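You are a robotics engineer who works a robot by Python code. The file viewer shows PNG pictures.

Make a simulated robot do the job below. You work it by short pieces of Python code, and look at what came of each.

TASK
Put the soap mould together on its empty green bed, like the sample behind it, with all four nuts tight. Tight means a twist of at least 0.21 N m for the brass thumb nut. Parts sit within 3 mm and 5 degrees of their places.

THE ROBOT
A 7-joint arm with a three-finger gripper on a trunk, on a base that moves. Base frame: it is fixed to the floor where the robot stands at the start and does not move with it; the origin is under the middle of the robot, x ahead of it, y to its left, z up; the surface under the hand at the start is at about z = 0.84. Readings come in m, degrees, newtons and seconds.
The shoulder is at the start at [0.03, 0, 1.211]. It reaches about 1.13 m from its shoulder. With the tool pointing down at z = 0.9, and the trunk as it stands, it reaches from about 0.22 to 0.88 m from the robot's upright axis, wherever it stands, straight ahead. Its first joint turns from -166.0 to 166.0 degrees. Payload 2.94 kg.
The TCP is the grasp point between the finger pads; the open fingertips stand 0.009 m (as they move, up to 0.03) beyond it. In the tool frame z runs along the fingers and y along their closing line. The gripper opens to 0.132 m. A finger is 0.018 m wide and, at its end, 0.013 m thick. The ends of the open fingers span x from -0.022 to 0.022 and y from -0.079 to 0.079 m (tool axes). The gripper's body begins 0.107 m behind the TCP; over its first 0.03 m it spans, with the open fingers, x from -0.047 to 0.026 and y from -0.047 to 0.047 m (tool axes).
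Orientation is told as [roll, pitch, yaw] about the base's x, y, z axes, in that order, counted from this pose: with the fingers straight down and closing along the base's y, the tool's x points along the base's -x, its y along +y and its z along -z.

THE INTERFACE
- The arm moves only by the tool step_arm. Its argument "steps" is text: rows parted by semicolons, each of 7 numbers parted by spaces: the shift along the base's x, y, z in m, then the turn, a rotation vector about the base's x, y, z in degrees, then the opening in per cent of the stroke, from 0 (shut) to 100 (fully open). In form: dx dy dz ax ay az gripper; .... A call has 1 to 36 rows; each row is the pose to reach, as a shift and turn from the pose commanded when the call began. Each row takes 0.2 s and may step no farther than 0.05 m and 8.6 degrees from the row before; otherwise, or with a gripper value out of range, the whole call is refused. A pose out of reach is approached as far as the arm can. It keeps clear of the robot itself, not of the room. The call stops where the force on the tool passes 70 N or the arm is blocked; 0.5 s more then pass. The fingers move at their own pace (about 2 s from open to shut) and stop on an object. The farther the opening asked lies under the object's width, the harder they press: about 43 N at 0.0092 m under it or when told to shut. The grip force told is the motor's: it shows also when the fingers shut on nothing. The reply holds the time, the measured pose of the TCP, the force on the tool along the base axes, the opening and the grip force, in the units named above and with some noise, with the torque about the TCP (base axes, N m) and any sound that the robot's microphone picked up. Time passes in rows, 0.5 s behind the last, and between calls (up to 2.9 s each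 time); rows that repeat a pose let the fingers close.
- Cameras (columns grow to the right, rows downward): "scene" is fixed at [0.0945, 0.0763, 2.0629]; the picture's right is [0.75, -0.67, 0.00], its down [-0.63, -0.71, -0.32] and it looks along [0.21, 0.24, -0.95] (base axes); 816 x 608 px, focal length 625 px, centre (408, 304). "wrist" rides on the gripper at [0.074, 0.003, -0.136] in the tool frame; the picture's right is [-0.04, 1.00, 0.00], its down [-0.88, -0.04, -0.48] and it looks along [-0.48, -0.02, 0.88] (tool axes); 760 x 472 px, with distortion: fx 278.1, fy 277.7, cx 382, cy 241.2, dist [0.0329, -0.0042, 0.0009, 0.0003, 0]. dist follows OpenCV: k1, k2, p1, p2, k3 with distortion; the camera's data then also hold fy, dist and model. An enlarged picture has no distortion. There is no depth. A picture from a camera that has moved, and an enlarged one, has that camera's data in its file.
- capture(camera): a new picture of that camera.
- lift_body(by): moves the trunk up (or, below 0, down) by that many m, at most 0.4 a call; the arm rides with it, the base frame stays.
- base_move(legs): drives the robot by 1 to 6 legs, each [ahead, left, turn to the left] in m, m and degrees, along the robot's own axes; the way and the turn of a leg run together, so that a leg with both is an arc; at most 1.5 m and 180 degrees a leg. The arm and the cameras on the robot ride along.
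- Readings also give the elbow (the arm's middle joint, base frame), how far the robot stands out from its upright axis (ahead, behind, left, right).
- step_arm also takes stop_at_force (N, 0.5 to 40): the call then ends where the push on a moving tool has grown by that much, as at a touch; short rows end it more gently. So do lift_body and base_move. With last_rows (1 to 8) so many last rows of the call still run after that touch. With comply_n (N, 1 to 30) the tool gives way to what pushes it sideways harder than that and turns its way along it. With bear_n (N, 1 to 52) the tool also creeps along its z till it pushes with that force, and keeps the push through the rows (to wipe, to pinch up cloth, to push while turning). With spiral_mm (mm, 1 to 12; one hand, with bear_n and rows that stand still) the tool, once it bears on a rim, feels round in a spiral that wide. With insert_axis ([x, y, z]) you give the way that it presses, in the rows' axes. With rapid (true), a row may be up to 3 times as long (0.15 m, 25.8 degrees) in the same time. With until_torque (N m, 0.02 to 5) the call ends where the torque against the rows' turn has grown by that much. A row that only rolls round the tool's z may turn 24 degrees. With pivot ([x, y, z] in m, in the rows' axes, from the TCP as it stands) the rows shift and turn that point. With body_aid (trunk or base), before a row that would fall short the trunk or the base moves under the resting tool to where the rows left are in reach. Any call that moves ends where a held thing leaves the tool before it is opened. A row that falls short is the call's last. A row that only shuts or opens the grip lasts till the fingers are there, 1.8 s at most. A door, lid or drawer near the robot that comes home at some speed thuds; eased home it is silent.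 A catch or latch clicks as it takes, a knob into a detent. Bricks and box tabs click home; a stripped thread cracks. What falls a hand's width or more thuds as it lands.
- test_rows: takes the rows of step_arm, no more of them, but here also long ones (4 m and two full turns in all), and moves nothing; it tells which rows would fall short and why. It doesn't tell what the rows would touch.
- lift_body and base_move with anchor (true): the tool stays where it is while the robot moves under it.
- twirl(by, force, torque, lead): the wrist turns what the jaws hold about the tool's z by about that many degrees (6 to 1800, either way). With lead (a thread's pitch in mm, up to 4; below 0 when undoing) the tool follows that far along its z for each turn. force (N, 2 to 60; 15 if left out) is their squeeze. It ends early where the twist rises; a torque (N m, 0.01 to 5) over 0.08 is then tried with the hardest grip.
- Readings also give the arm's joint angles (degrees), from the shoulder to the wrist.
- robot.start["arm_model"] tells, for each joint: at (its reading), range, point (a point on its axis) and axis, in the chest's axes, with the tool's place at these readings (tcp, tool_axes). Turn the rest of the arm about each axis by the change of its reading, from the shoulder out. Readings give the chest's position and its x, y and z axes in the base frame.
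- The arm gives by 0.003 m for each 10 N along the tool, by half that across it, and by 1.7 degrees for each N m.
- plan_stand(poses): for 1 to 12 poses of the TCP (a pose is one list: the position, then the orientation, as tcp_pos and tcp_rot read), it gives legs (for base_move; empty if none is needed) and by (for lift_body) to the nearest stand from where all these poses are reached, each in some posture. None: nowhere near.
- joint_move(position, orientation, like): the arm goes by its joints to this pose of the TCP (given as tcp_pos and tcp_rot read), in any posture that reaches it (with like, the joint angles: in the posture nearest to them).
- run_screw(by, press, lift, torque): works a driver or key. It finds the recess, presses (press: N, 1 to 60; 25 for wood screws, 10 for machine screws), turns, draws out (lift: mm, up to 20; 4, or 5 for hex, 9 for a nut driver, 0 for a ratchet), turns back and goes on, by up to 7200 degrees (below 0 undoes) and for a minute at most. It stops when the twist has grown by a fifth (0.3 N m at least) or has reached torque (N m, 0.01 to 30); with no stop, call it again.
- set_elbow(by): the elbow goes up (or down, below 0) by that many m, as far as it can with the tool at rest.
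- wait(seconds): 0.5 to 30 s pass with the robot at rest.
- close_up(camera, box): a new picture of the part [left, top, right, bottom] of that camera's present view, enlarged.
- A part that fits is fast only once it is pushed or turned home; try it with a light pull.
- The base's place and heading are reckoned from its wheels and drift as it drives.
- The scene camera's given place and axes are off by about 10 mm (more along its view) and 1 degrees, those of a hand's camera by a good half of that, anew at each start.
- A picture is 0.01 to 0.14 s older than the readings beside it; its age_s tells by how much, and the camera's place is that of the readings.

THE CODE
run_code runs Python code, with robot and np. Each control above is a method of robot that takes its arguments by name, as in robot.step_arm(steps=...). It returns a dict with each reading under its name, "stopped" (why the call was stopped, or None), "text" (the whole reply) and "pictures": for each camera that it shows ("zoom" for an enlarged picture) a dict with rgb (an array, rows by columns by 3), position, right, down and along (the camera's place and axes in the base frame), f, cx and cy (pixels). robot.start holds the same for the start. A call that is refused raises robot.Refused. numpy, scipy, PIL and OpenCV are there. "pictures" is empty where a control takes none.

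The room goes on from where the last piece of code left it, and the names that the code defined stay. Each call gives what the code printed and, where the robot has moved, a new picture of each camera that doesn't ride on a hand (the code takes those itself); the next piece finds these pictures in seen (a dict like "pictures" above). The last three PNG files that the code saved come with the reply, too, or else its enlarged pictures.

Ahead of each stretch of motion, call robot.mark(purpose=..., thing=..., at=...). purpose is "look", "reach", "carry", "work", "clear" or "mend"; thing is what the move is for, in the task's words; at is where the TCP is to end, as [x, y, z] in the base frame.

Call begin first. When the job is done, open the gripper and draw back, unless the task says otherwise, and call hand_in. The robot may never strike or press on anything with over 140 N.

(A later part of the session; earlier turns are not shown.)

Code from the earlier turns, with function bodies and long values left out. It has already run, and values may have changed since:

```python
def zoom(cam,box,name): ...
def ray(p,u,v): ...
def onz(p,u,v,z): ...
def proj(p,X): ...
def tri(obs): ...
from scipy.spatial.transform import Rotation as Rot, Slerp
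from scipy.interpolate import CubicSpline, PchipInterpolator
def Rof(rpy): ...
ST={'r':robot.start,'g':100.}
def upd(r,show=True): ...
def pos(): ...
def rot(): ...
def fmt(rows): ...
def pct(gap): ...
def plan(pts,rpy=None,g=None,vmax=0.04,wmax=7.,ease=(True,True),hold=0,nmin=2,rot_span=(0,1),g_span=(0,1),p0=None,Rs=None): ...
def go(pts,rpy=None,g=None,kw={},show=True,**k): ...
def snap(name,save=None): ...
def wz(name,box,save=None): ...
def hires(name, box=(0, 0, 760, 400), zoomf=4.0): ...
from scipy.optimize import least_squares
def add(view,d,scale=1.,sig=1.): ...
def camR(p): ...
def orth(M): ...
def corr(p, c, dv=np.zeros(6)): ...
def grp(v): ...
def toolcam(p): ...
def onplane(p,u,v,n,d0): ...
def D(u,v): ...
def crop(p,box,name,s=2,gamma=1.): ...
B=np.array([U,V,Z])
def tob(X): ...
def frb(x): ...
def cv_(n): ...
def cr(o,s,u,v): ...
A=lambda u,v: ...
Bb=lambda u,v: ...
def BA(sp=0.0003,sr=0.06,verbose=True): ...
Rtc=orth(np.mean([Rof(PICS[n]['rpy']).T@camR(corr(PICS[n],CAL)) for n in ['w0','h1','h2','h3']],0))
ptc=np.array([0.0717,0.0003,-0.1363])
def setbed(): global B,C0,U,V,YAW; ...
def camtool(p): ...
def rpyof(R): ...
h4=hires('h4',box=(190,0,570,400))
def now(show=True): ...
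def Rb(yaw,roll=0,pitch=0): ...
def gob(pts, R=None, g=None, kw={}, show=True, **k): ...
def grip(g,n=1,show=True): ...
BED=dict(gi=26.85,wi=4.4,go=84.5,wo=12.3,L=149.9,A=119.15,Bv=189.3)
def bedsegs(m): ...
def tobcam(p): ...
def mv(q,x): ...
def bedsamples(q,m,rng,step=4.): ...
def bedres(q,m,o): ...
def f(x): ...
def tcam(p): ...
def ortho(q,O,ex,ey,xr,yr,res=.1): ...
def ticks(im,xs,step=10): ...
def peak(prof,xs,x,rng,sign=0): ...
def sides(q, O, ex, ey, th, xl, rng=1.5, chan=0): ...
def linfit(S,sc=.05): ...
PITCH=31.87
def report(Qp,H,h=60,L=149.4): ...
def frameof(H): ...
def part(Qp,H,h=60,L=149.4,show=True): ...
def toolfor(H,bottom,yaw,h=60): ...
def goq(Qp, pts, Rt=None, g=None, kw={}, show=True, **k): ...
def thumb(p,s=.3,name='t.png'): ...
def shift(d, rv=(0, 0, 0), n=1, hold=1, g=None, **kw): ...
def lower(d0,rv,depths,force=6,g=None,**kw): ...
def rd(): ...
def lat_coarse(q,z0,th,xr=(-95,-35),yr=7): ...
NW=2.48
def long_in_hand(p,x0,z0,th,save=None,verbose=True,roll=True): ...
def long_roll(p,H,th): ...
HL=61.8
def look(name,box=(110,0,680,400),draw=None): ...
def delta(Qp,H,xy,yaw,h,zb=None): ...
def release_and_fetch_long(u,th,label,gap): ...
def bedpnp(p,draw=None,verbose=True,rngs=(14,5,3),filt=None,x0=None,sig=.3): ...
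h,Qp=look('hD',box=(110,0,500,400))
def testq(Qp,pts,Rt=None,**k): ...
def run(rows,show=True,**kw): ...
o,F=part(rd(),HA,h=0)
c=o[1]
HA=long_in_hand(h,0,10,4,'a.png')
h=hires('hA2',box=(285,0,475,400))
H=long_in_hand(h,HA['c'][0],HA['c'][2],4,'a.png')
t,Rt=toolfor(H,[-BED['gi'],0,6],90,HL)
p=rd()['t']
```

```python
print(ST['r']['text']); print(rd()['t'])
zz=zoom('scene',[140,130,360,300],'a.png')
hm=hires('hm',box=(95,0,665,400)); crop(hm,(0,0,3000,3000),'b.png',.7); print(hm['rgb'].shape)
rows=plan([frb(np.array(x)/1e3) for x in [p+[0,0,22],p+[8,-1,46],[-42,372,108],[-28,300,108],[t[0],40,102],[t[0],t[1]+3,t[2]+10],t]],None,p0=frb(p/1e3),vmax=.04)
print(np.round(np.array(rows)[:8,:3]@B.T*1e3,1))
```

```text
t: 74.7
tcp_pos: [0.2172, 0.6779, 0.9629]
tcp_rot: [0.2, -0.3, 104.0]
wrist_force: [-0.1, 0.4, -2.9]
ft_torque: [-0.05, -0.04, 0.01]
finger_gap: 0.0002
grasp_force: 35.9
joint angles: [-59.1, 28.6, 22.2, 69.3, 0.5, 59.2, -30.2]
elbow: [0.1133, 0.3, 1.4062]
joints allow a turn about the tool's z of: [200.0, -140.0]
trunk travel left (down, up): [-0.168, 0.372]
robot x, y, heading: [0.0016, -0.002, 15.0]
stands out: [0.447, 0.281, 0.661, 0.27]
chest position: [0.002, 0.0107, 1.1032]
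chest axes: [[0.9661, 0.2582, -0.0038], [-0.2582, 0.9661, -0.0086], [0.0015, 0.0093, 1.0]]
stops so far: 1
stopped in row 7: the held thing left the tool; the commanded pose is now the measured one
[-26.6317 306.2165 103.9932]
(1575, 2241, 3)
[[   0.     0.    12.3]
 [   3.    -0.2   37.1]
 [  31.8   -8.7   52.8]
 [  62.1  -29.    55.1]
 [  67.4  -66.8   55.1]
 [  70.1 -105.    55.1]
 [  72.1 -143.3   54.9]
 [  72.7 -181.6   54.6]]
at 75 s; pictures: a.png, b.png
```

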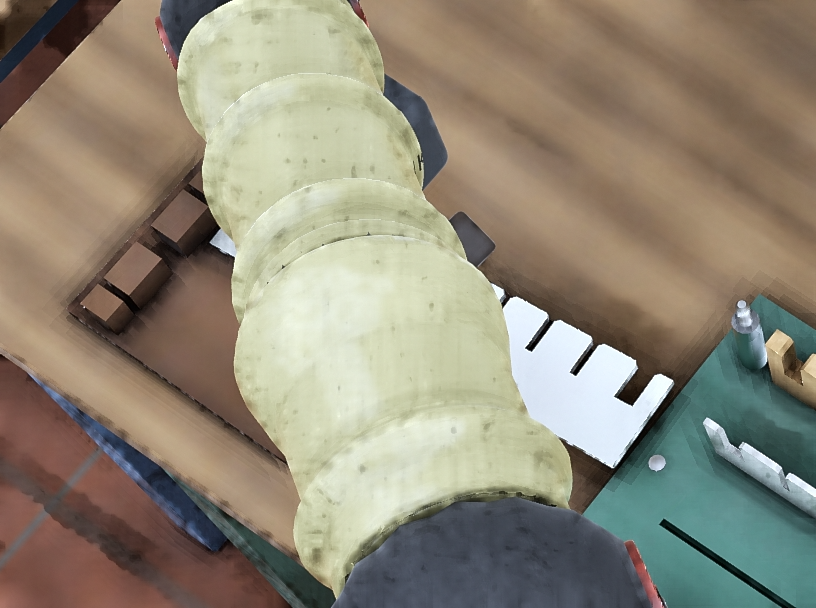

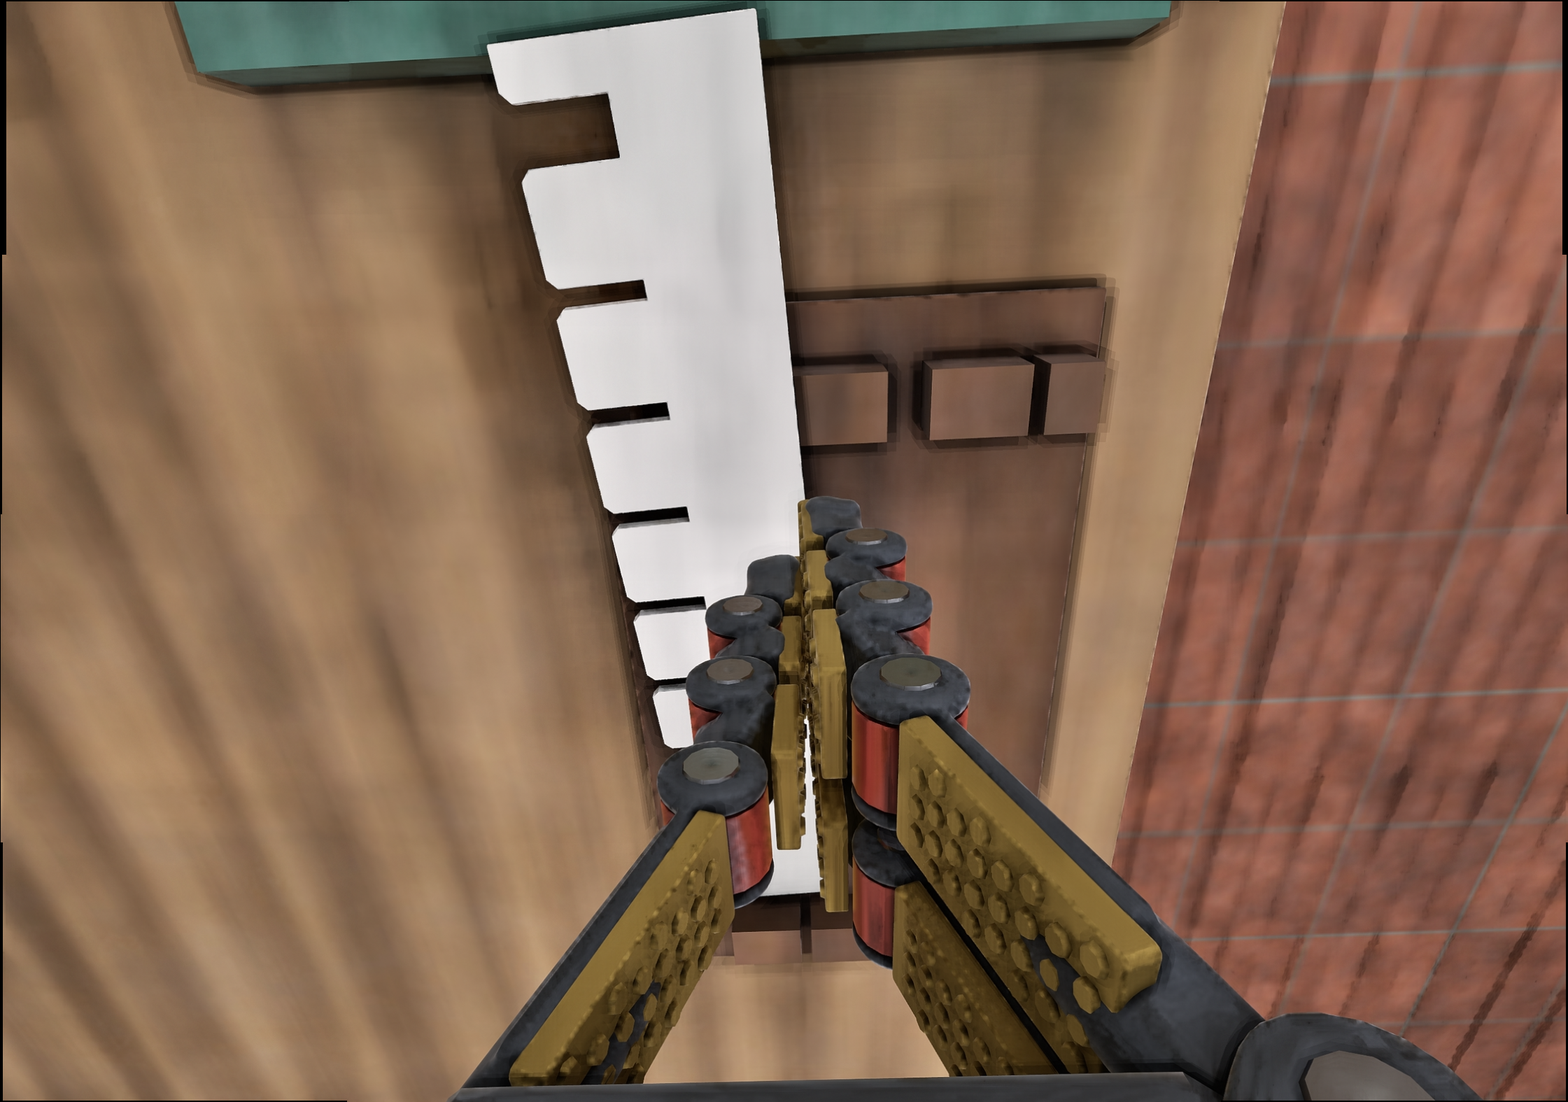

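```python
def rcam(p):
    # camera in the bed frame, by the TCP reading
    q=dict(p); Rt=B@Rof(p['rpy']); t=tob(p['tcp'])*1e3
    q['position']=t+Rt@ptc*1e3; q['right'],q['down'],q['along']=(Rt@Rtc).T; return q
qm=rcam(hm); M=lambda u,v:cr((0,0),.7,u,v)
print('bed corners',onz(qm,*M(197,73),0),onz(qm,*M(1170,18),0),'table at',onplane(qm,*M(258,86),[0,1,0],onz(qm,*M(197,73),0)[1]))
for a,b in[((874,355),(888,372)),((1018,347),(1034,362)),((922,352),(931,365))]:
    Xb=onz(qm,*M(*a),-16); print(Xb,onplane(qm,*M(*b),[0,1,0],Xb[1]),onplane(qm,*M(*b),[1,0,0],Xb[0]))
print(tri([(qm,*M(887,442)),(rcam(h4),1145,141)]))
# fallen strip: model points (s along, height from the top edge)
E4=4*PITCH
mp=[((486,44),(-149.4,0)),((756,9),(-149.4,61.8)),((608,92),(-137.6,25)),((619,158),(-125,25)),((644,280),(-3*PITCH-NW,25)),((667,402),(-2*PITCH-NW,25)),((687,507),(-PITCH-NW,25)),((704,597),(-NW,25)),((499,96),(-140.1,0)),((522,180),(-122.5,0)),((556,321),(-3*PITCH+4.95,0)),((586,438),(-2*PITCH+4.95,0)),((612,538),(-PITCH+4.95,0)),((634,621),(4.95,0)),((653,694),(PITCH+4.95,0))]
def spt(x,s,hh): return x[:3]+Rot.from_euler('xyz',x[3:],degrees=True).apply([30.9-hh,s,0])
s=least_squares(lambda x:np.concatenate([proj(qm,spt(x,*m))[0]-M(*uv) for uv,m in mp]),[5,335,0,-5,0,0],loss='soft_l1'); XS=s.x
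print(XS,np.abs(s.fun).max()); print([np.round(spt(XS,a,b),1) for a in(-149.4,0,149.4) for b in(0,61.8)])
crop(hm,(1100,380,1700,680),'a.png',2,.6)
for n,uv in dict(Rc1=(887,442),Rc2=(1098,433),Rc3=(1104,361),Lc=(733,931),Lc2=(848,930),Lc3=(735,963)).items(): print(n,onz(qm,*M(*uv),4))
print('base',onz(qm,*M(1105,290),-16),'edge',onz(qm,*M(1240,240),-20),onz(qm,*M(1135,760),-20))
```

```text
bed corners [118.9023 191.3045   0.    ] [-120.6055  190.9048    0.    ] table at [115.5538 191.3045 -19.7664]
[-51.2148 266.3599 -16.    ] [-51.6389 266.3599  18.9684] [-51.2148 265.8093  22.7048]
[-95.3286 265.9706 -16.    ] [-91.4783 265.9706  15.8116] [-95.3286 267.8783   2.5204]
[-65.9597 266.1335 -16.    ] [-64.3324 266.1335  11.5466] [-65.9597 267.5263   1.7085]
(array([-53.4608, 288.6089,   3.0212]), [array([-0.1, -0.1]), array([0.1, 0.1])])
[  0.4164 338.5838   2.1343  -6.2287  -0.5873   3.5328] 4.211333971004819
[array([ 40.2, 192.2,  18.7]), array([-21.4, 188.4,  18. ]), array([ 31.3, 340.5,   2.5]), array([-30.4, 336.7,   1.8]), array([ 22.3, 488.7, -13.8]), array([-39.4, 484.9, -14.4])]
Rc1 [-53.3737 288.3948   4.    ]
Rc2 [-116.0379  288.4723    4.    ]
Rc3 [-114.812   268.2608    4.    ]
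Lc [  8.6571 490.8246   4.    ]
Lc2 [-40.1562 492.3758   4.    ]
Lc3 [  9.3168 510.4089   4.    ]
base [-119.627   251.2135  -16.    ] edge [-158.6995  239.8415  -20.    ] [-159.3168  426.5917  -20.    ]
at 75 s; pictures: a.png
```

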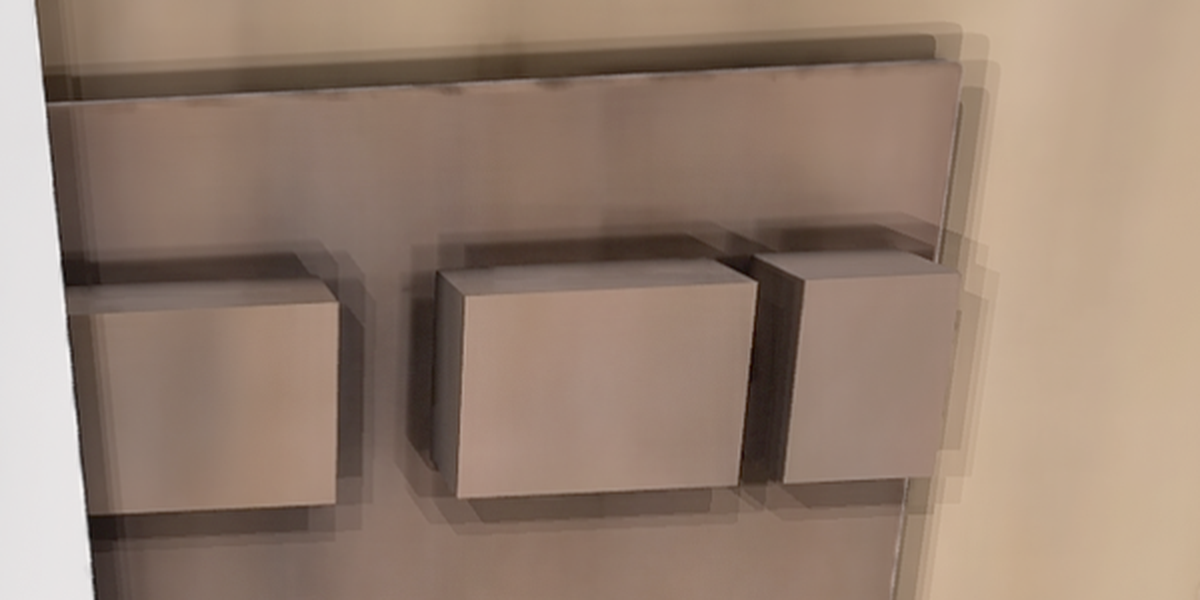

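```python
XS2=np.array([0.4,338.6,3.0,-5.75,-0.3,3.53])
Rs=Rot.from_euler('xyz',XS2[3:],degrees=True).as_matrix()
Rg=Rs@Rof([0,0,90]); tg=spt(XS2,-16,30.9)+Rs[:,2]*20.3; print(tg,rpyof(Rg))
def Rtilt(a,yaw=0): return Rot.from_rotvec([a,0,0],degrees=True).as_matrix()@Rof([0,0,yaw])
pv=np.array([-20,-44,52.]); al=np.radians(25); ax=np.array([0,-np.cos(al),np.sin(al)])
tF=pv+ax*(35+33); print(tF)
print(robot.plan_stand(poses=[list(frb(tF/1e3))+list(rpyof(B.T@Rtilt(65))),list(frb((tF+ax*50)/1e3))+list(rpyof(B.T@Rtilt(65))),list(frb(tg/1e3))+list(rpyof(B.T@Rg))]))
def rowto(t,Rt,g=50):
    return list(frb(np.array(t,float)/1e3)-pos())+list(Rot.from_matrix(B.T@Rt@rot().T).as_rotvec(degrees=True))+[g]
print(robot.test_rows(steps=fmt([rowto(tg,Rg),rowto(tg+[0,0,90],Rg),rowto([-36,-75,120],Rof([0,0,0])),rowto([-36,-75,74],Rof([0,0,0])),rowto([-30,-100,130],Rtilt(20)),rowto(tF+ax*45,Rtilt(65)),rowto(tF,Rtilt(65)),rowto([-25,-80,170],Rtilt(30)),rowto([-27,0,170],Rof([0,0,90]))]))['text'])
robot.mark(purpose='mend',thing='fallen long white strip',at=list(frb(tg/1e3)))
ST['g']=pct(.078)
goq(rd(),[tg+Rs[:,2]*42],Rg,vmax=.01,hold=2)
hm2=hires('hm2',box=(190,0,570,400)); crop(hm2,(0,0,3000,3000),'b.png',.7)
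```

```text
[  1.141  324.7336  24.8006] [-0.3015  5.7499 93.4998]
[ -20.     -105.6289   80.738 ]
{'stopped': None, 'text': 'legs: [[0.0, 0.075, 0.0]]\nby: 0.0', 'legs': [[0.0, 0.075, 0.0]], 'by': 0.0, 'pictures': {}}
every row is in reach
t 76.8 p [0.2379, 0.7023, 0.9295] rot [-0.2, 5.3, 107.5] F [0.2, 0.1, 0.3] T [0.0, 0.0, 0.0] gap 0.0785 gf 0.0 stop None
    ['mean force: [-0.1, -0.02, 0.53]', "joints allow a turn about the tool's z of: [200.0, -140.0]", 'stops so far: 1']
at 77 s; pictures: scene, b.png
```

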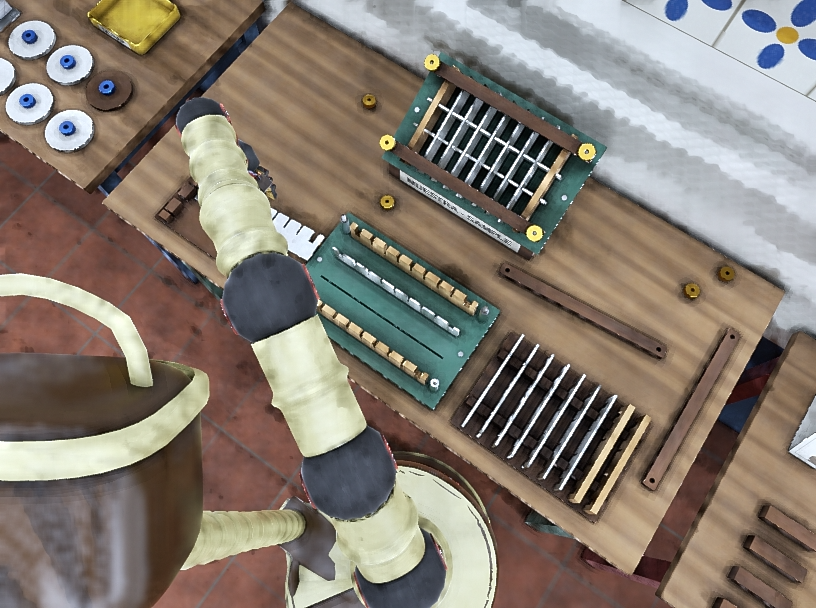

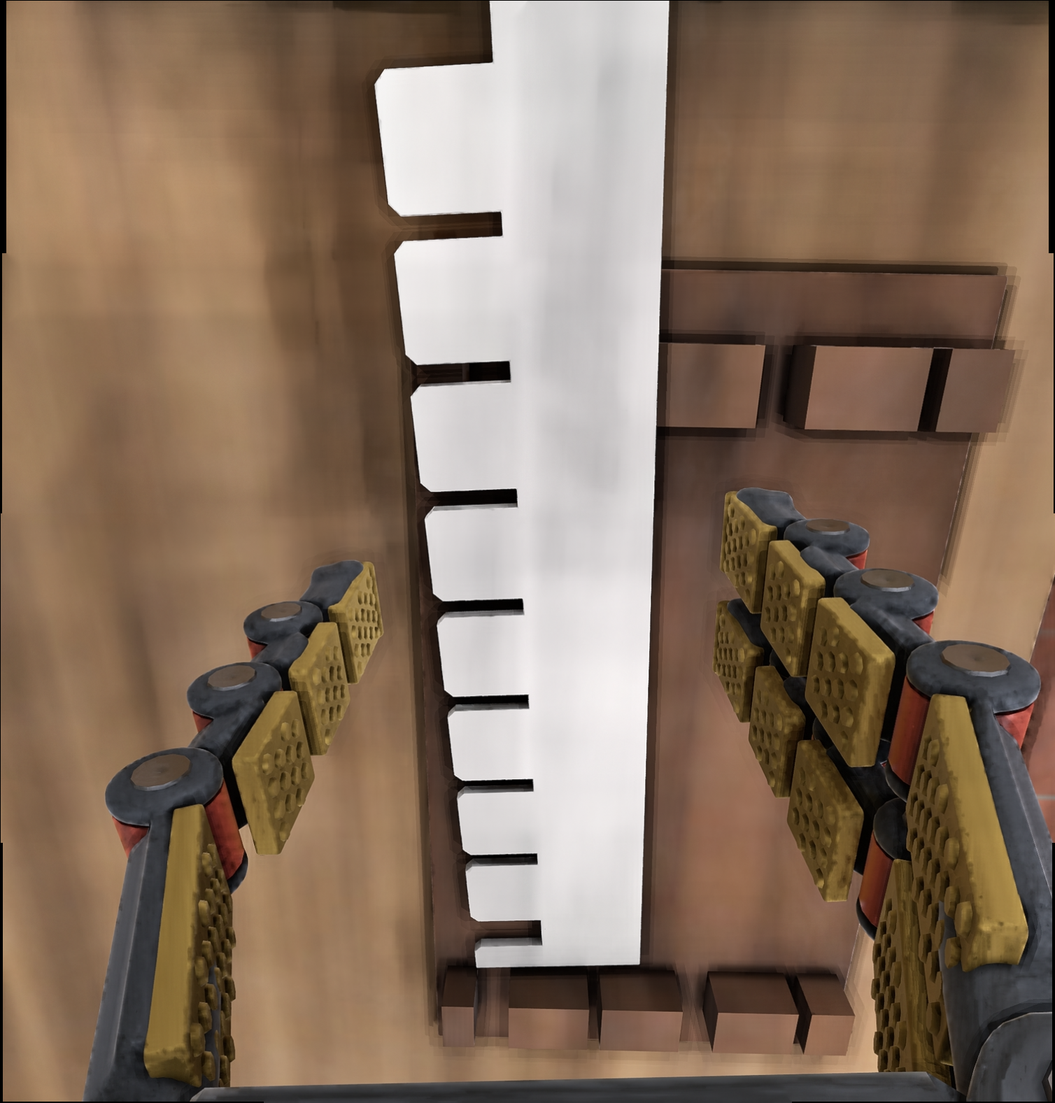

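```python
q2=rcam(hm2)
mp2=[((492,62),(-125,25)),((375,83),(-122.5,0)),((501,211),(-3*PITCH-NW,25)),((502,235),(-3*PITCH+NW,25)),((394,254),(-3*PITCH+4.95,0)),((509,361),(-2*PITCH-NW,25)),((411,398),(-2*PITCH+4.95,0)),((516,489),(-PITCH-NW,25)),((522,599),(-NW,25)),((527,695),(PITCH-NW,25)),((532,780),(2*PITCH-NW,25)),((537,855),(3*PITCH-NW,25)),((540,920),(125,25)),((477,968),(149.4,0)),((640,964),(149.4,61.8))]
s=least_squares(lambda x:np.concatenate([proj(q2,spt(x,*m))[0]-M(*uv) for uv,m in mp2]+[proj(qm,spt(x,*m))[0]-M(*uv) for uv,m in mp[:2]]),XS2,loss='soft_l1'); XS=s.x
print(XS,np.abs(s.fun).max(),rd()['t']); print([np.round(spt(XS,a,b),1) for a in(-149.4,0,149.4) for b in(0,61.8)])
assert np.abs(XS-XS2)[:3].max()<3
XS[3:5]=XS2[3:5]
Rs=Rot.from_euler('xyz',XS[3:],degrees=True).as_matrix()
Rg=Rs@Rof([0,0,90]); tg=spt(XS,-16,30.9)+Rs[:,2]*20.8
goq(rd(),[tg],Rg,vmax=.008,hold=1,kw=dict(stop_at_force=5))
print(rd()['t'],tg)
snap('m','a.png');
```

```text
[  0.1604 338.1674   2.0001  -5.8649  -0.1577   3.5834] 4.096127828635435 [ -0.6176 324.8475  70.5932]
[array([ 40.2, 191.8,  17.4]), array([-21.4, 187.9,  17.2]), array([ 31. , 340.1,   2.1]), array([-30.7, 336.2,   1.9]), array([ 21.8, 488.4, -13.2]), array([-39.9, 484.6, -13.4])]
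t 79.3 p [0.2404, 0.7034, 0.8829] rot [-0.3, 5.9, 107.6] F [0.2, 0.5, -0.7] T [0.01, -0.01, -0.01] gap 0.0785 gf 0.1 stop None
    ["joints allow a turn about the tool's z of: [200.0, -140.0]", 'stops so far: 1']
[  2.0749 325.3063  23.9932] [  0.9086 324.3516  24.2982]
at 79 s; pictures: scene, a.png
```

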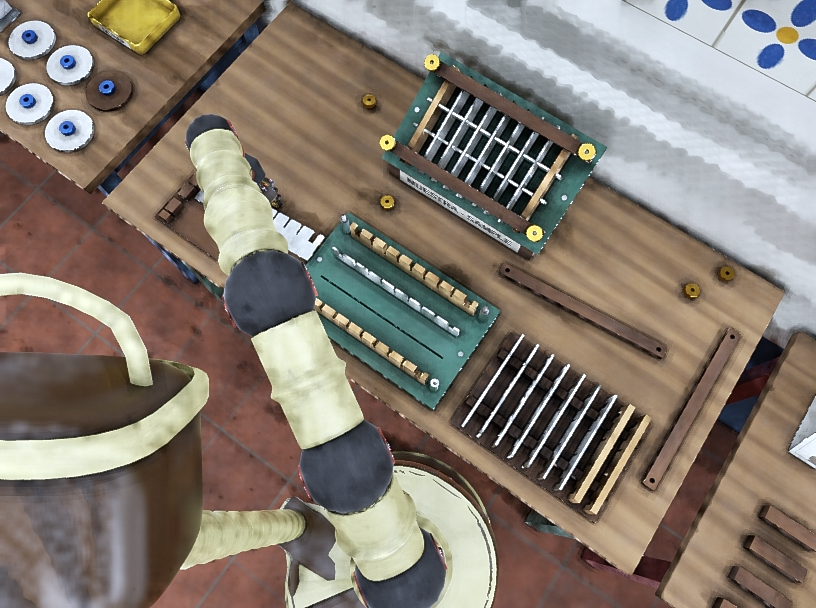

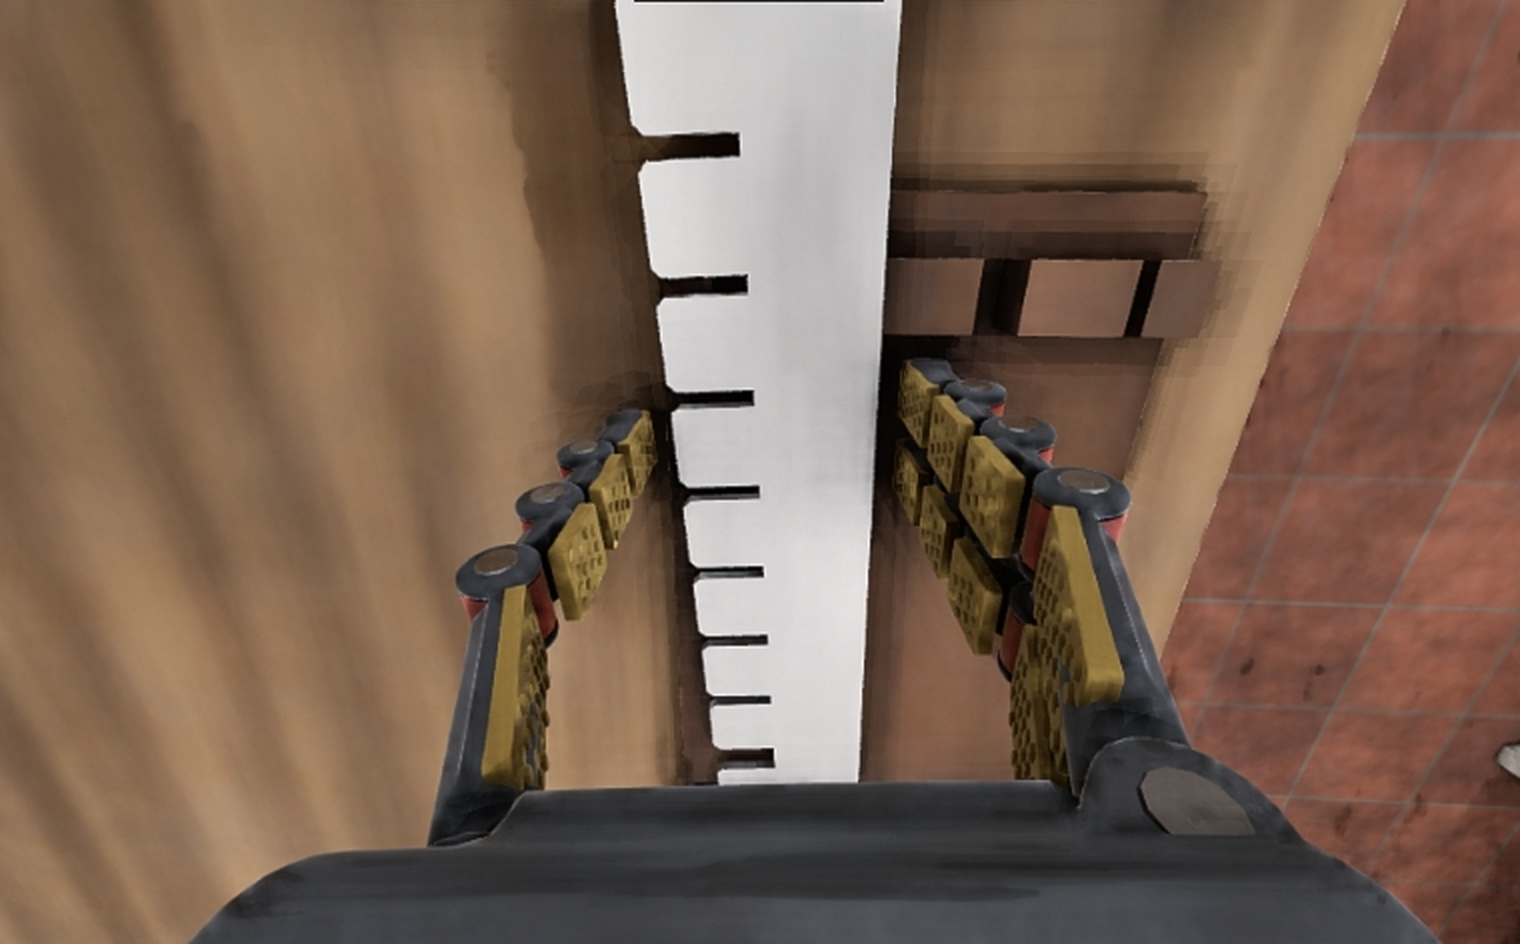

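```python
run([[0,0,0,0,0,0,pct(.054)]])
assert ST['r']['finger_gap']>.057
p=rd()['t']
goq(rd(),[p+[0,0,45]],None,vmax=.012,hold=2)
hm3=hires('hm3',box=(285,0,475,400)); crop(hm3,(0,0,3000,3000),'b.png',.6)
```

```text
t 81.0 p [0.24, 0.7032, 0.8832] rot [-0.2, 5.9, 107.7] F [-0.8, 0.0, -0.1] T [-0.04, -0.05, 0.02] gap 0.0616 gf 25.0 stop None
    ['mean force: [-0.02, -0.15, 0.17]', "joints allow a turn about the tool's z of: [200.0, -140.0]", 'stops so far: 1']
t 82.8 p [0.2398, 0.7022, 0.927] rot [-0.2, 6.0, 107.7] F [-1.7, -0.2, -0.5] T [0.0, -0.04, -0.03] gap 0.0616 gf 25.2 stop None
    ['mean force: [-0.19, 0.05, -0.72]', "joints allow a turn about the tool's z of: [200.0, -140.0]", 'stops so far: 1']
at 83 s; pictures: scene, b.png
```

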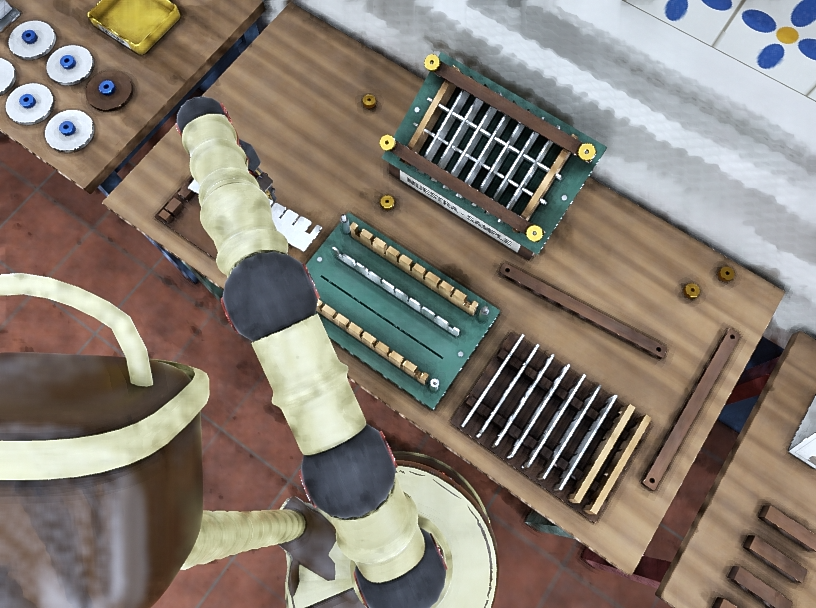

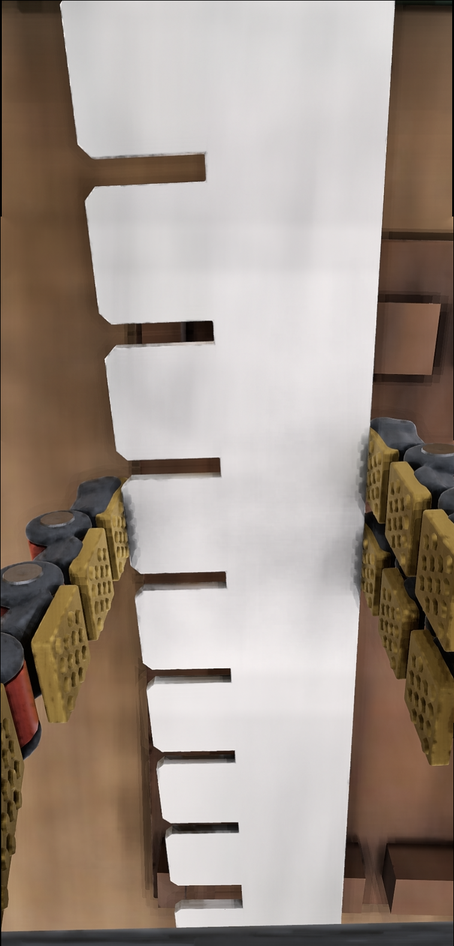

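```python
robot.mark(purpose='mend',thing='long white strip, laid across the standing strips to be regripped',at=list(frb([-.036,-.075,.075])))
p=rd()['t']
goq(rd(),[p+[0,0,30],p+[0,-20,57],[-18,130,128],[-35,-55,122],[-36,-75,100],[-36,-75,86]],Rof([0,0,0]),vmax=.025,wmax=6,rot_span=(.08,.88),hold=2)
print(rd()['t'])
hm4=hires('hm4',box=(95,0,665,400)); crop(hm4,(0,0,3000,3000),'b.png',.5)
```

```text
t 87.7 p [0.3001, 0.3058, 0.947] rot [-0.5, -0.3, 14.2] F [-0.5, 0.1, -0.8] T [-0.03, 0.01, -0.01] gap 0.0616 gf 25.6 stop None
    ['mean force: [0.0, -0.38, -1.01]', "joints allow a turn about the tool's z of: [130.0, -200.0]", 'stops so far: 1']
[-36.7475 -74.872   88.0932]
at 88 s; pictures: scene, b.png
```

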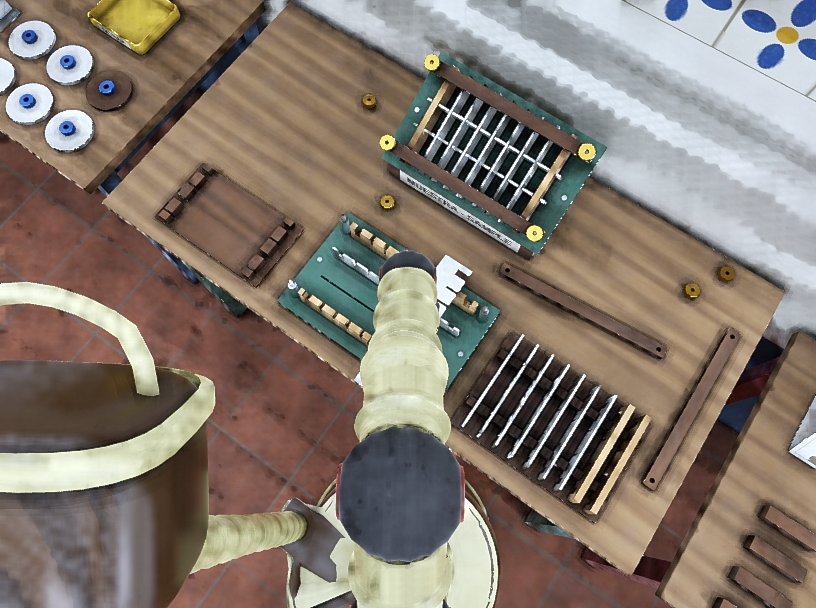

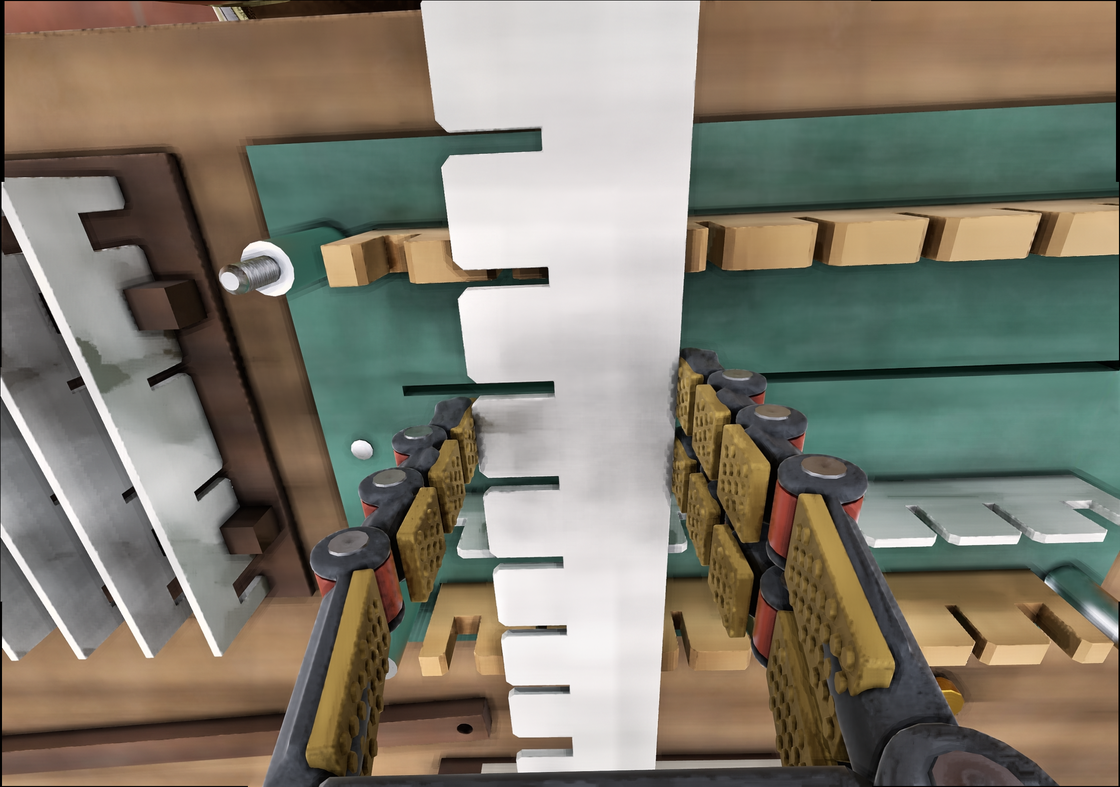

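```python
lower([0,0],[0,0,0],[3,6,8,9.5,11,12,13,14,15,16],force=2.5)
print(rd()['t'])
assert rd()['t'][2]<77.5
run([[0,0,0,0,0,0,pct(.076)]])
hm5=hires('hm5',box=(95,0,665,400)); crop(hm5,(0,0,3000,3000),'b.png',.5)
Q5=bedpnp(hm5,filt=lambda o:np.isin(o[:,0],[8,9,18,19,10,12,11,13]))
print(rd()['t'])
```

```text
t 90.1 p [0.3004, 0.307, 0.9331] rot [-0.5, -0.3, 14.2] F [-0.5, 0.0, -1.1] T [-0.03, 0.02, 0.01] gap 0.0616 gf 25.7 stop stopped in row 9: the force on the tool changed by as much as was asked; the commanded pose now lies on the row's line, as far along as the tool got
    ["joints allow a turn about the tool's z of: [130.0, -200.0]", 'stops so far: 1', "stopped in row 9: the force on the tool changed by as much as was asked; the commanded pose now lies on the row's line, as far along as the tool got"]
   moved [  0.58   1.09 -13.9 ]
[-36.1645 -73.7811  74.1932]
t 90.8 p [0.3004, 0.3075, 0.9336] rot [-0.6, -0.2, 14.2] F [0.0, -0.4, -0.5] T [-0.02, 0.01, -0.01] gap 0.0759 gf 0.1 stop None
    ['mean force: [0.08, 0.05, -0.29]', "joints allow a turn about the tool's z of: [130.0, -200.0]", 'stops so far: 1']
pnp n 161 inl 161 mad 0.06 corr [ 0.49 -1.48 -0.36 -0.02 -0.08  0.04 -0.15] sd [0.07 0.08 0.05 0.01 0.02 0.  ] 
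   tool [-35.12 -75.2   75.11] [-0.63 -0.17  0.  ]
[-36.0429 -73.2961  74.6932]
at 91 s; pictures: scene, b.png
```

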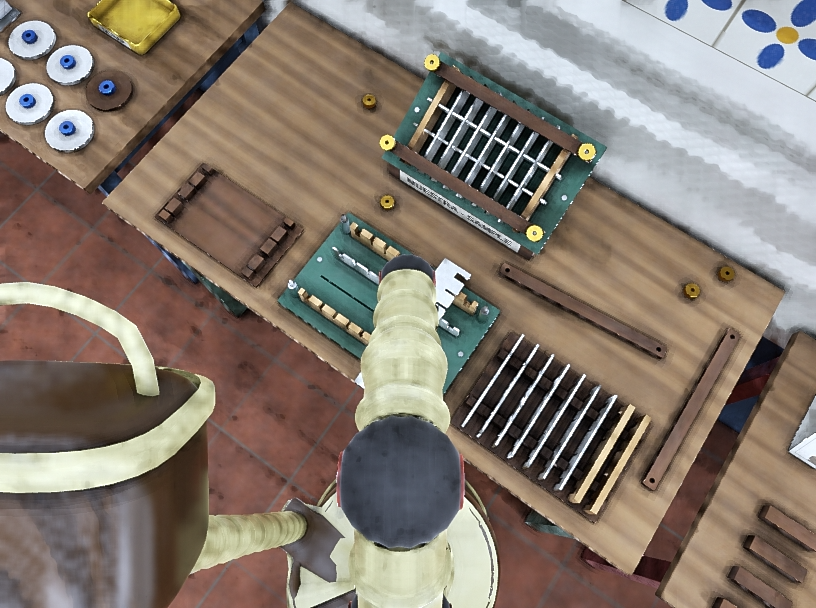

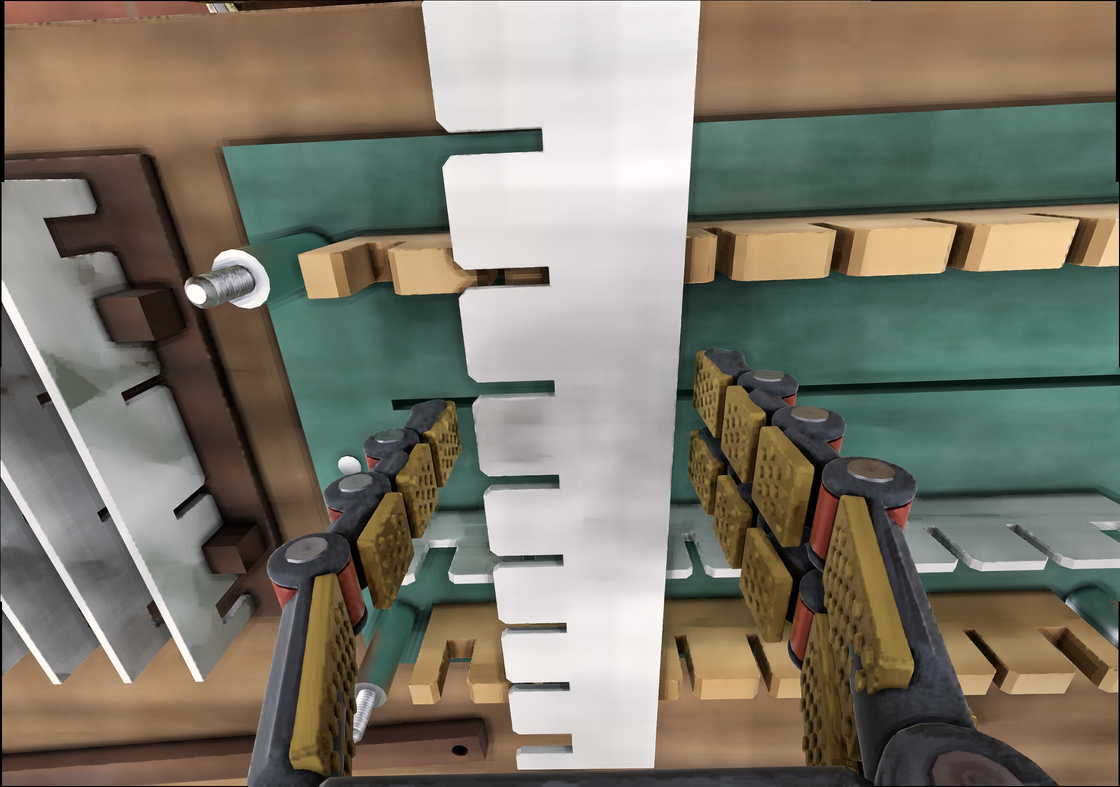

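```python
M5=lambda u,v:cr((0,0),.5,u,v)
for uv in[(549,266),(549,284),(554,381),(558,475),(443,168),(496,570),(698,30),(657,750)]: print(np.round(onz(Q5,*M5(*uv),53.8),1))
uc=onz(Q5,*M5(558,475),53.8)[0]+NW; vb=onz(Q5,*M5(670,560),53.8)[1]; print(uc,vb)
pv=np.array([uc+8,vb+.8,53.3]); tF=pv+ax*(35+33); print(tF)
def path_rows(Qp,W,g1,n):
    # W: waypoints (u,v,z,tilt about u,yaw), smooth through them
    W=np.array(W,float); e0=Rot.from_matrix(Qp['Rt']@Rtilt(W[0,3],W[0,4]).T).as_rotvec()
    d=np.r_[0,np.cumsum(np.linalg.norm(np.diff(W*[1,1,1,3,2],axis=0),axis=1))]; cs=PchipInterpolator(d/d[-1],W)
    tt=np.linspace(0,1,501); v=np.minimum(1,np.minimum(.15+tt*n/3,.1+(1-tt)*n/3)); s=np.cumsum(v); s=(s-s[0])/(s[-1]-s[0]); s=np.interp(np.arange(1,n+1)/n,tt,s)
    P=cs(s); rows=[]
    for x,si in zip(P,s):
        Rt=Rot.from_rotvec(e0*(1-si)).as_matrix()@Rtilt(x[3],x[4])
        rows.append(list((x[:3]-Qp['t'])@B/1e3)+list(Rot.from_matrix(B.T@Rt@Qp['Rt'].T@B).as_rotvec(degrees=True))+[ST['g']+(g1-ST['g'])*si])
    return rows,P
t0=Q5['t']; W=[[*t0,0,0],[t0[0],-77,102,1,0],[-22,-112,114,30,0],[pv[0],-138,98,62,0],[*(tF+ax*14),65,0]]
rows,P=path_rows(Q5,W,pct(.076),22)
from matplotlib.path import Path
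for x in P:
    a=np.radians(x[3]); ez=np.array([np.sin(a),-np.cos(a)]); ey=np.array([np.cos(a),np.sin(a)])
    pts=np.array([x[1:3]+sg*y*ey+z*ez for sg in(1,-1) for y,z in[(38,z) for z in range(-50,32,3)]+[(45,32),(51,30),(59,8),(59,-20),(59,-55),(52,-107),(47,-137),(60,-200)]])
    dd=np.hypot(np.maximum(0,np.abs(pts[:,0]+75)-31),np.maximum(0,np.abs(pts[:,1]-52)-2))
    print(np.round(x[:4]),'to strip %.0f low %.0f overrack %.0f'%(dd.min(),pts[:,1].min(),pts[pts[:,0]<-235,1].min() if (pts[:,0]<-235).any() else 999),end=' | ')
print(robot.test_rows(steps=fmt(rows))['text'])
```

```text
[-85.3 -80.6  53.8]
[-80.6 -80.8  53.8]
[-53.1 -80.9  53.8]
[-21.4 -81.2  53.8]
[-109.4 -105.7   53.8]
[  16.4 -105.1   53.8]
[-134.   -44.4   53.8]
[117.7 -44.2  53.8]
-18.909539027545666 -43.51172865018094
[ -10.9095 -104.3407   82.038 ]
Traceback (most recent call last):
  File "code54", line 18, in <module>
    from matplotlib.path import Path
ModuleNotFoundError: No module named 'matplotlib'
at 91 s; pictures: none, as the robot has not moved
```

```python
for x in P:
    a=np.radians(x[3]); ez=np.array([np.sin(a),-np.cos(a)]); ey=np.array([np.cos(a),np.sin(a)])
    pts=np.array([x[1:3]+sg*y*ey+z*ez for sg in(1,-1) for y,z in[(38,z) for z in range(-50,32,3)]+[(45,32),(51,30),(59,8),(59,-20),(59,-55),(52,-107),(47,-137),(60,-200)]])
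    dd=np.hypot(np.maximum(0,np.abs(pts[:,0]+75)-31),np.maximum(0,np.abs(pts[:,1]-52)-2))
    print(np.round(x[:4]),'to strip %.0f low %.0f overrack %.0f'%(dd.min(),pts[:,1].min(),pts[pts[:,0]<-235,1].min() if (pts[:,0]<-235).any() else 999))
print(robot.test_rows(steps=fmt(rows))['text'])
```

```text
[-35. -75.  80.   0.] to strip 7 low 48 overrack 999
[-35. -76.  90.   0.] to strip 9 low 58 overrack 999
[-35. -77. 101.   1.] to strip 17 low 68 overrack 999
[-35. -79. 104.   2.] to strip 20 low 71 overrack 999
[-34. -82. 107.   5.] to strip 22 low 72 overrack 999
[-32. -87. 109.   8.] to strip 24 low 71 overrack 999
[-30. -92. 111.  13.] to strip 25 low 70 overrack 999
[-28. -98. 112.  17.] to strip 26 low 69 overrack 999
[ -25. -104.  113.   22.] to strip 27 low 66 overrack 999
[ -23. -109.  114.   27.] to strip 27 low 64 overrack 265
[ -22. -113.  114.   31.] to strip 27 low 62 overrack 255
[ -20. -117.  113.   35.] to strip 27 low 60 overrack 242
[ -18. -121.  112.   40.] to strip 27 low 57 overrack 188
[ -16. -126.  111.   44.] to strip 26 low 54 overrack 151
[ -15. -130.  109.   49.] to strip 26 low 51 overrack 140
[ -13. -133.  106.   53.] to strip 25 low 47 overrack 129
[ -12. -136.  103.   57.] to strip 25 low 44 overrack 118
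[ -11. -138.  100.   60.] to strip 24 low 41 overrack 109
[ -11. -138.   97.   62.] to strip 22 low 38 overrack 101
[ -11. -129.   93.   64.] to strip 13 low 34 overrack 93
[ -11. -121.   89.   65.] to strip 9 low 31 overrack 88
[ -11. -117.   88.   65.] to strip 8 low 29 overrack 86
every row is in reach
at 91 s; pictures: scene
```

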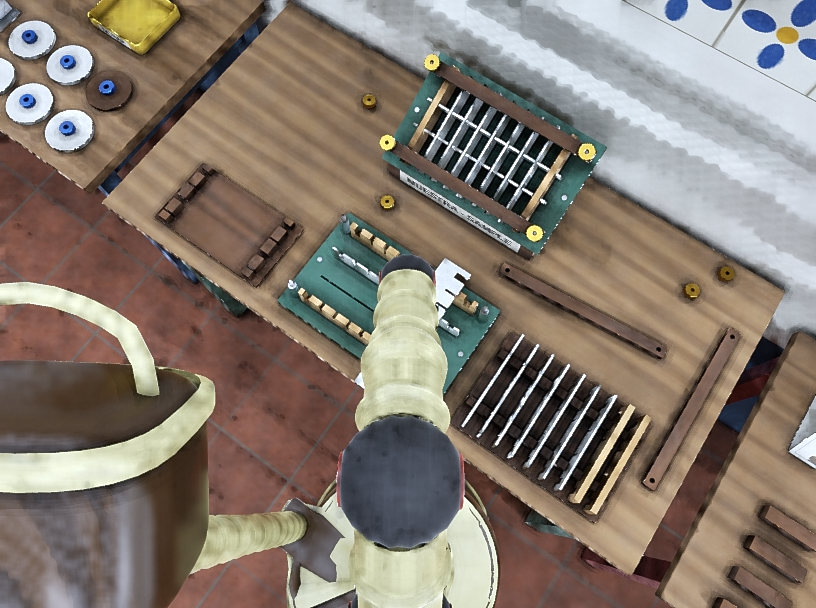

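```python
robot.mark(purpose='mend',thing='long white strip, regrip at its notched edge',at=list(frb(tF/1e3)))
run(rows[:19]+[rows[18]]*2); print(rd()['t'],Rot.from_matrix(rd()['Rt']@Rtilt(65).T).as_rotvec(degrees=True),ST['r']['joint angles'])
hm6=hires('hm6',box=(95,0,665,400)); crop(hm6,(0,0,3000,3000),'b.png',.5)
```

```text
t 95.2 p [0.3388, 0.2523, 0.9564] rot [62.5, 0.0, 14.2] F [0.3, -0.1, 0.0] T [0.01, -0.01, -0.02] gap 0.0759 gf 0.1 stop None
    ['mean force: [0.07, -0.01, -0.21]', "joints allow a turn about the tool's z of: [250.0, -120.0]", 'stops so far: 1']
[ -12.2258 -136.1797   97.4932] [-2.5    -0.0026  0.1197] [13.1, -10.2, 59.2, 106.5, 67.4, 70.0, -64.6]
at 95 s; pictures: scene, b.png
```

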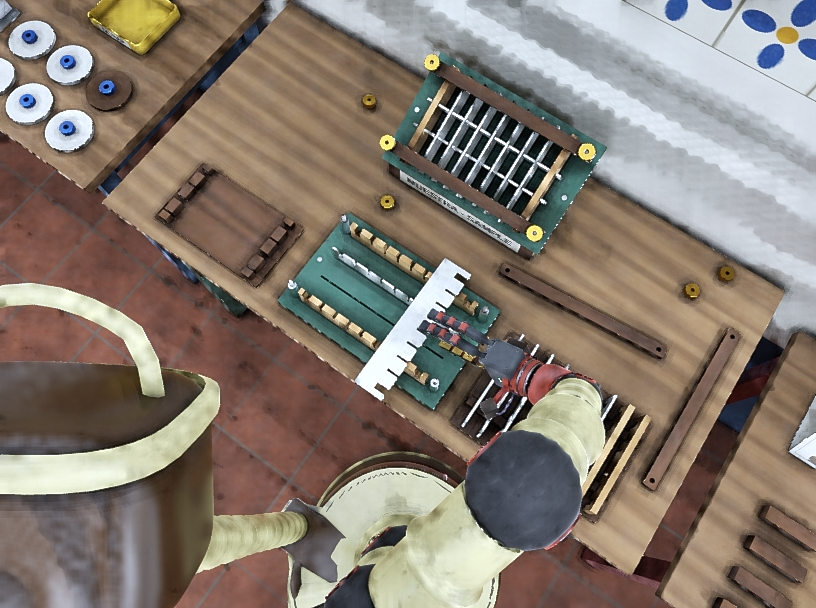

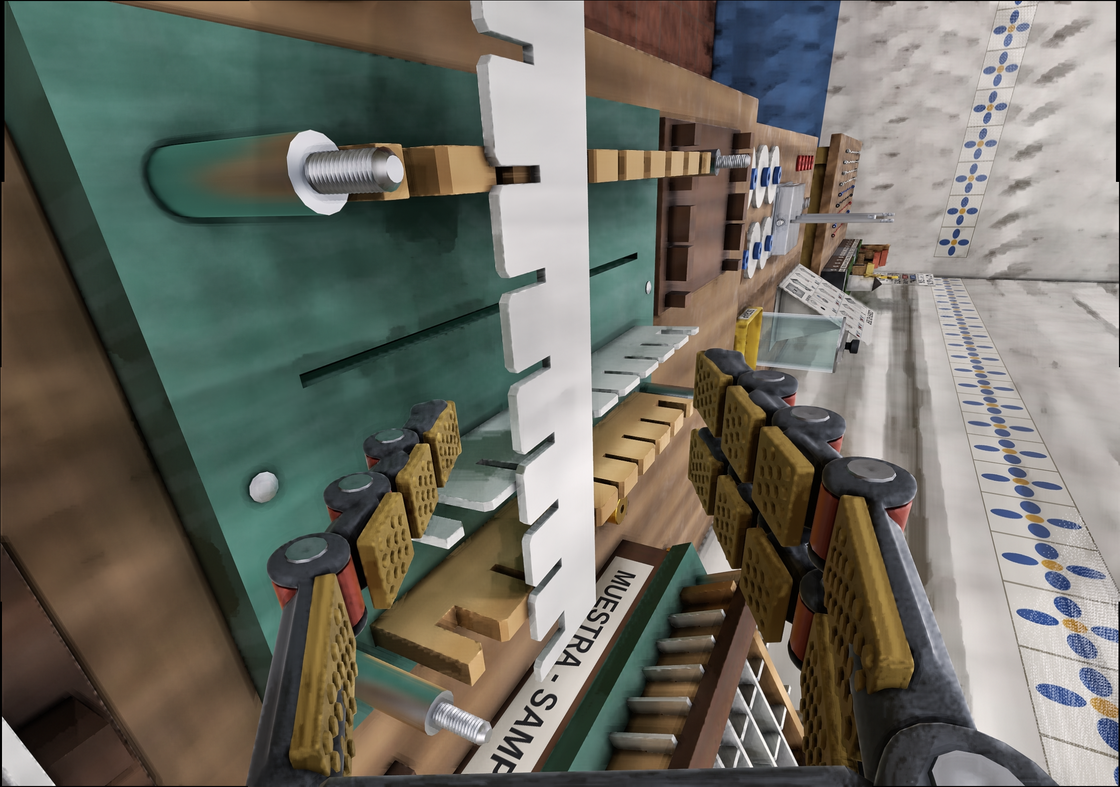

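```python
goq(rd(),[tF+[-.9,1.9,-.4]],Rtilt(65),g=pct(.068),vmax=.009,hold=1,kw=dict(stop_at_force=5)); print(rd()['t'])
assert ST['r']['stopped'] is None
run([[0,0,0,0,0,0,pct(g)] for g in(.058,.048,.038,.028,.018,.010,0)]+[[0,0,0,0,0,0,0]]*2)
hm7=hires('hm7',box=(285,0,475,400)); crop(hm7,(0,0,3000,3000),'b.png',.6)
H=long_in_hand(hm7,8,10,4,'a.png')
```

```text
t 97.5 p [0.3318, 0.285, 0.9393] rot [65.1, -0.2, 13.7] F [0.2, 0.0, 0.5] T [-0.01, 0.0, 0.01] gap 0.0679 gf 0.0 stop None
    ["joints allow a turn about the tool's z of: [250.0, -120.0]", 'stops so far: 1']
[ -11.0601 -102.7591   80.3932]
t 101.3 p [0.3311, 0.2858, 0.9412] rot [65.9, -0.2, 13.8] F [-0.5, 1.1, 3.5] T [0.28, 0.03, 0.02] gap 0.0038 gf 40.8 stop None
    ['mean force: [-0.2, 0.34, 0.58]', "joints allow a turn about the tool's z of: [250.0, -120.0]", 'stops so far: 1']
in hand: x 8.99 y 0.02 ztop 12.56 yaw -0.324 deg, width 4.98 n 24 mad 0.014 [ 0.58  0.    0.57 -0.02 -0.12  0.    0.3 ]
   notch bottom -1.78 2.81 (19 24) roll 1.17
at 101 s; pictures: scene, b.png, a.png
```

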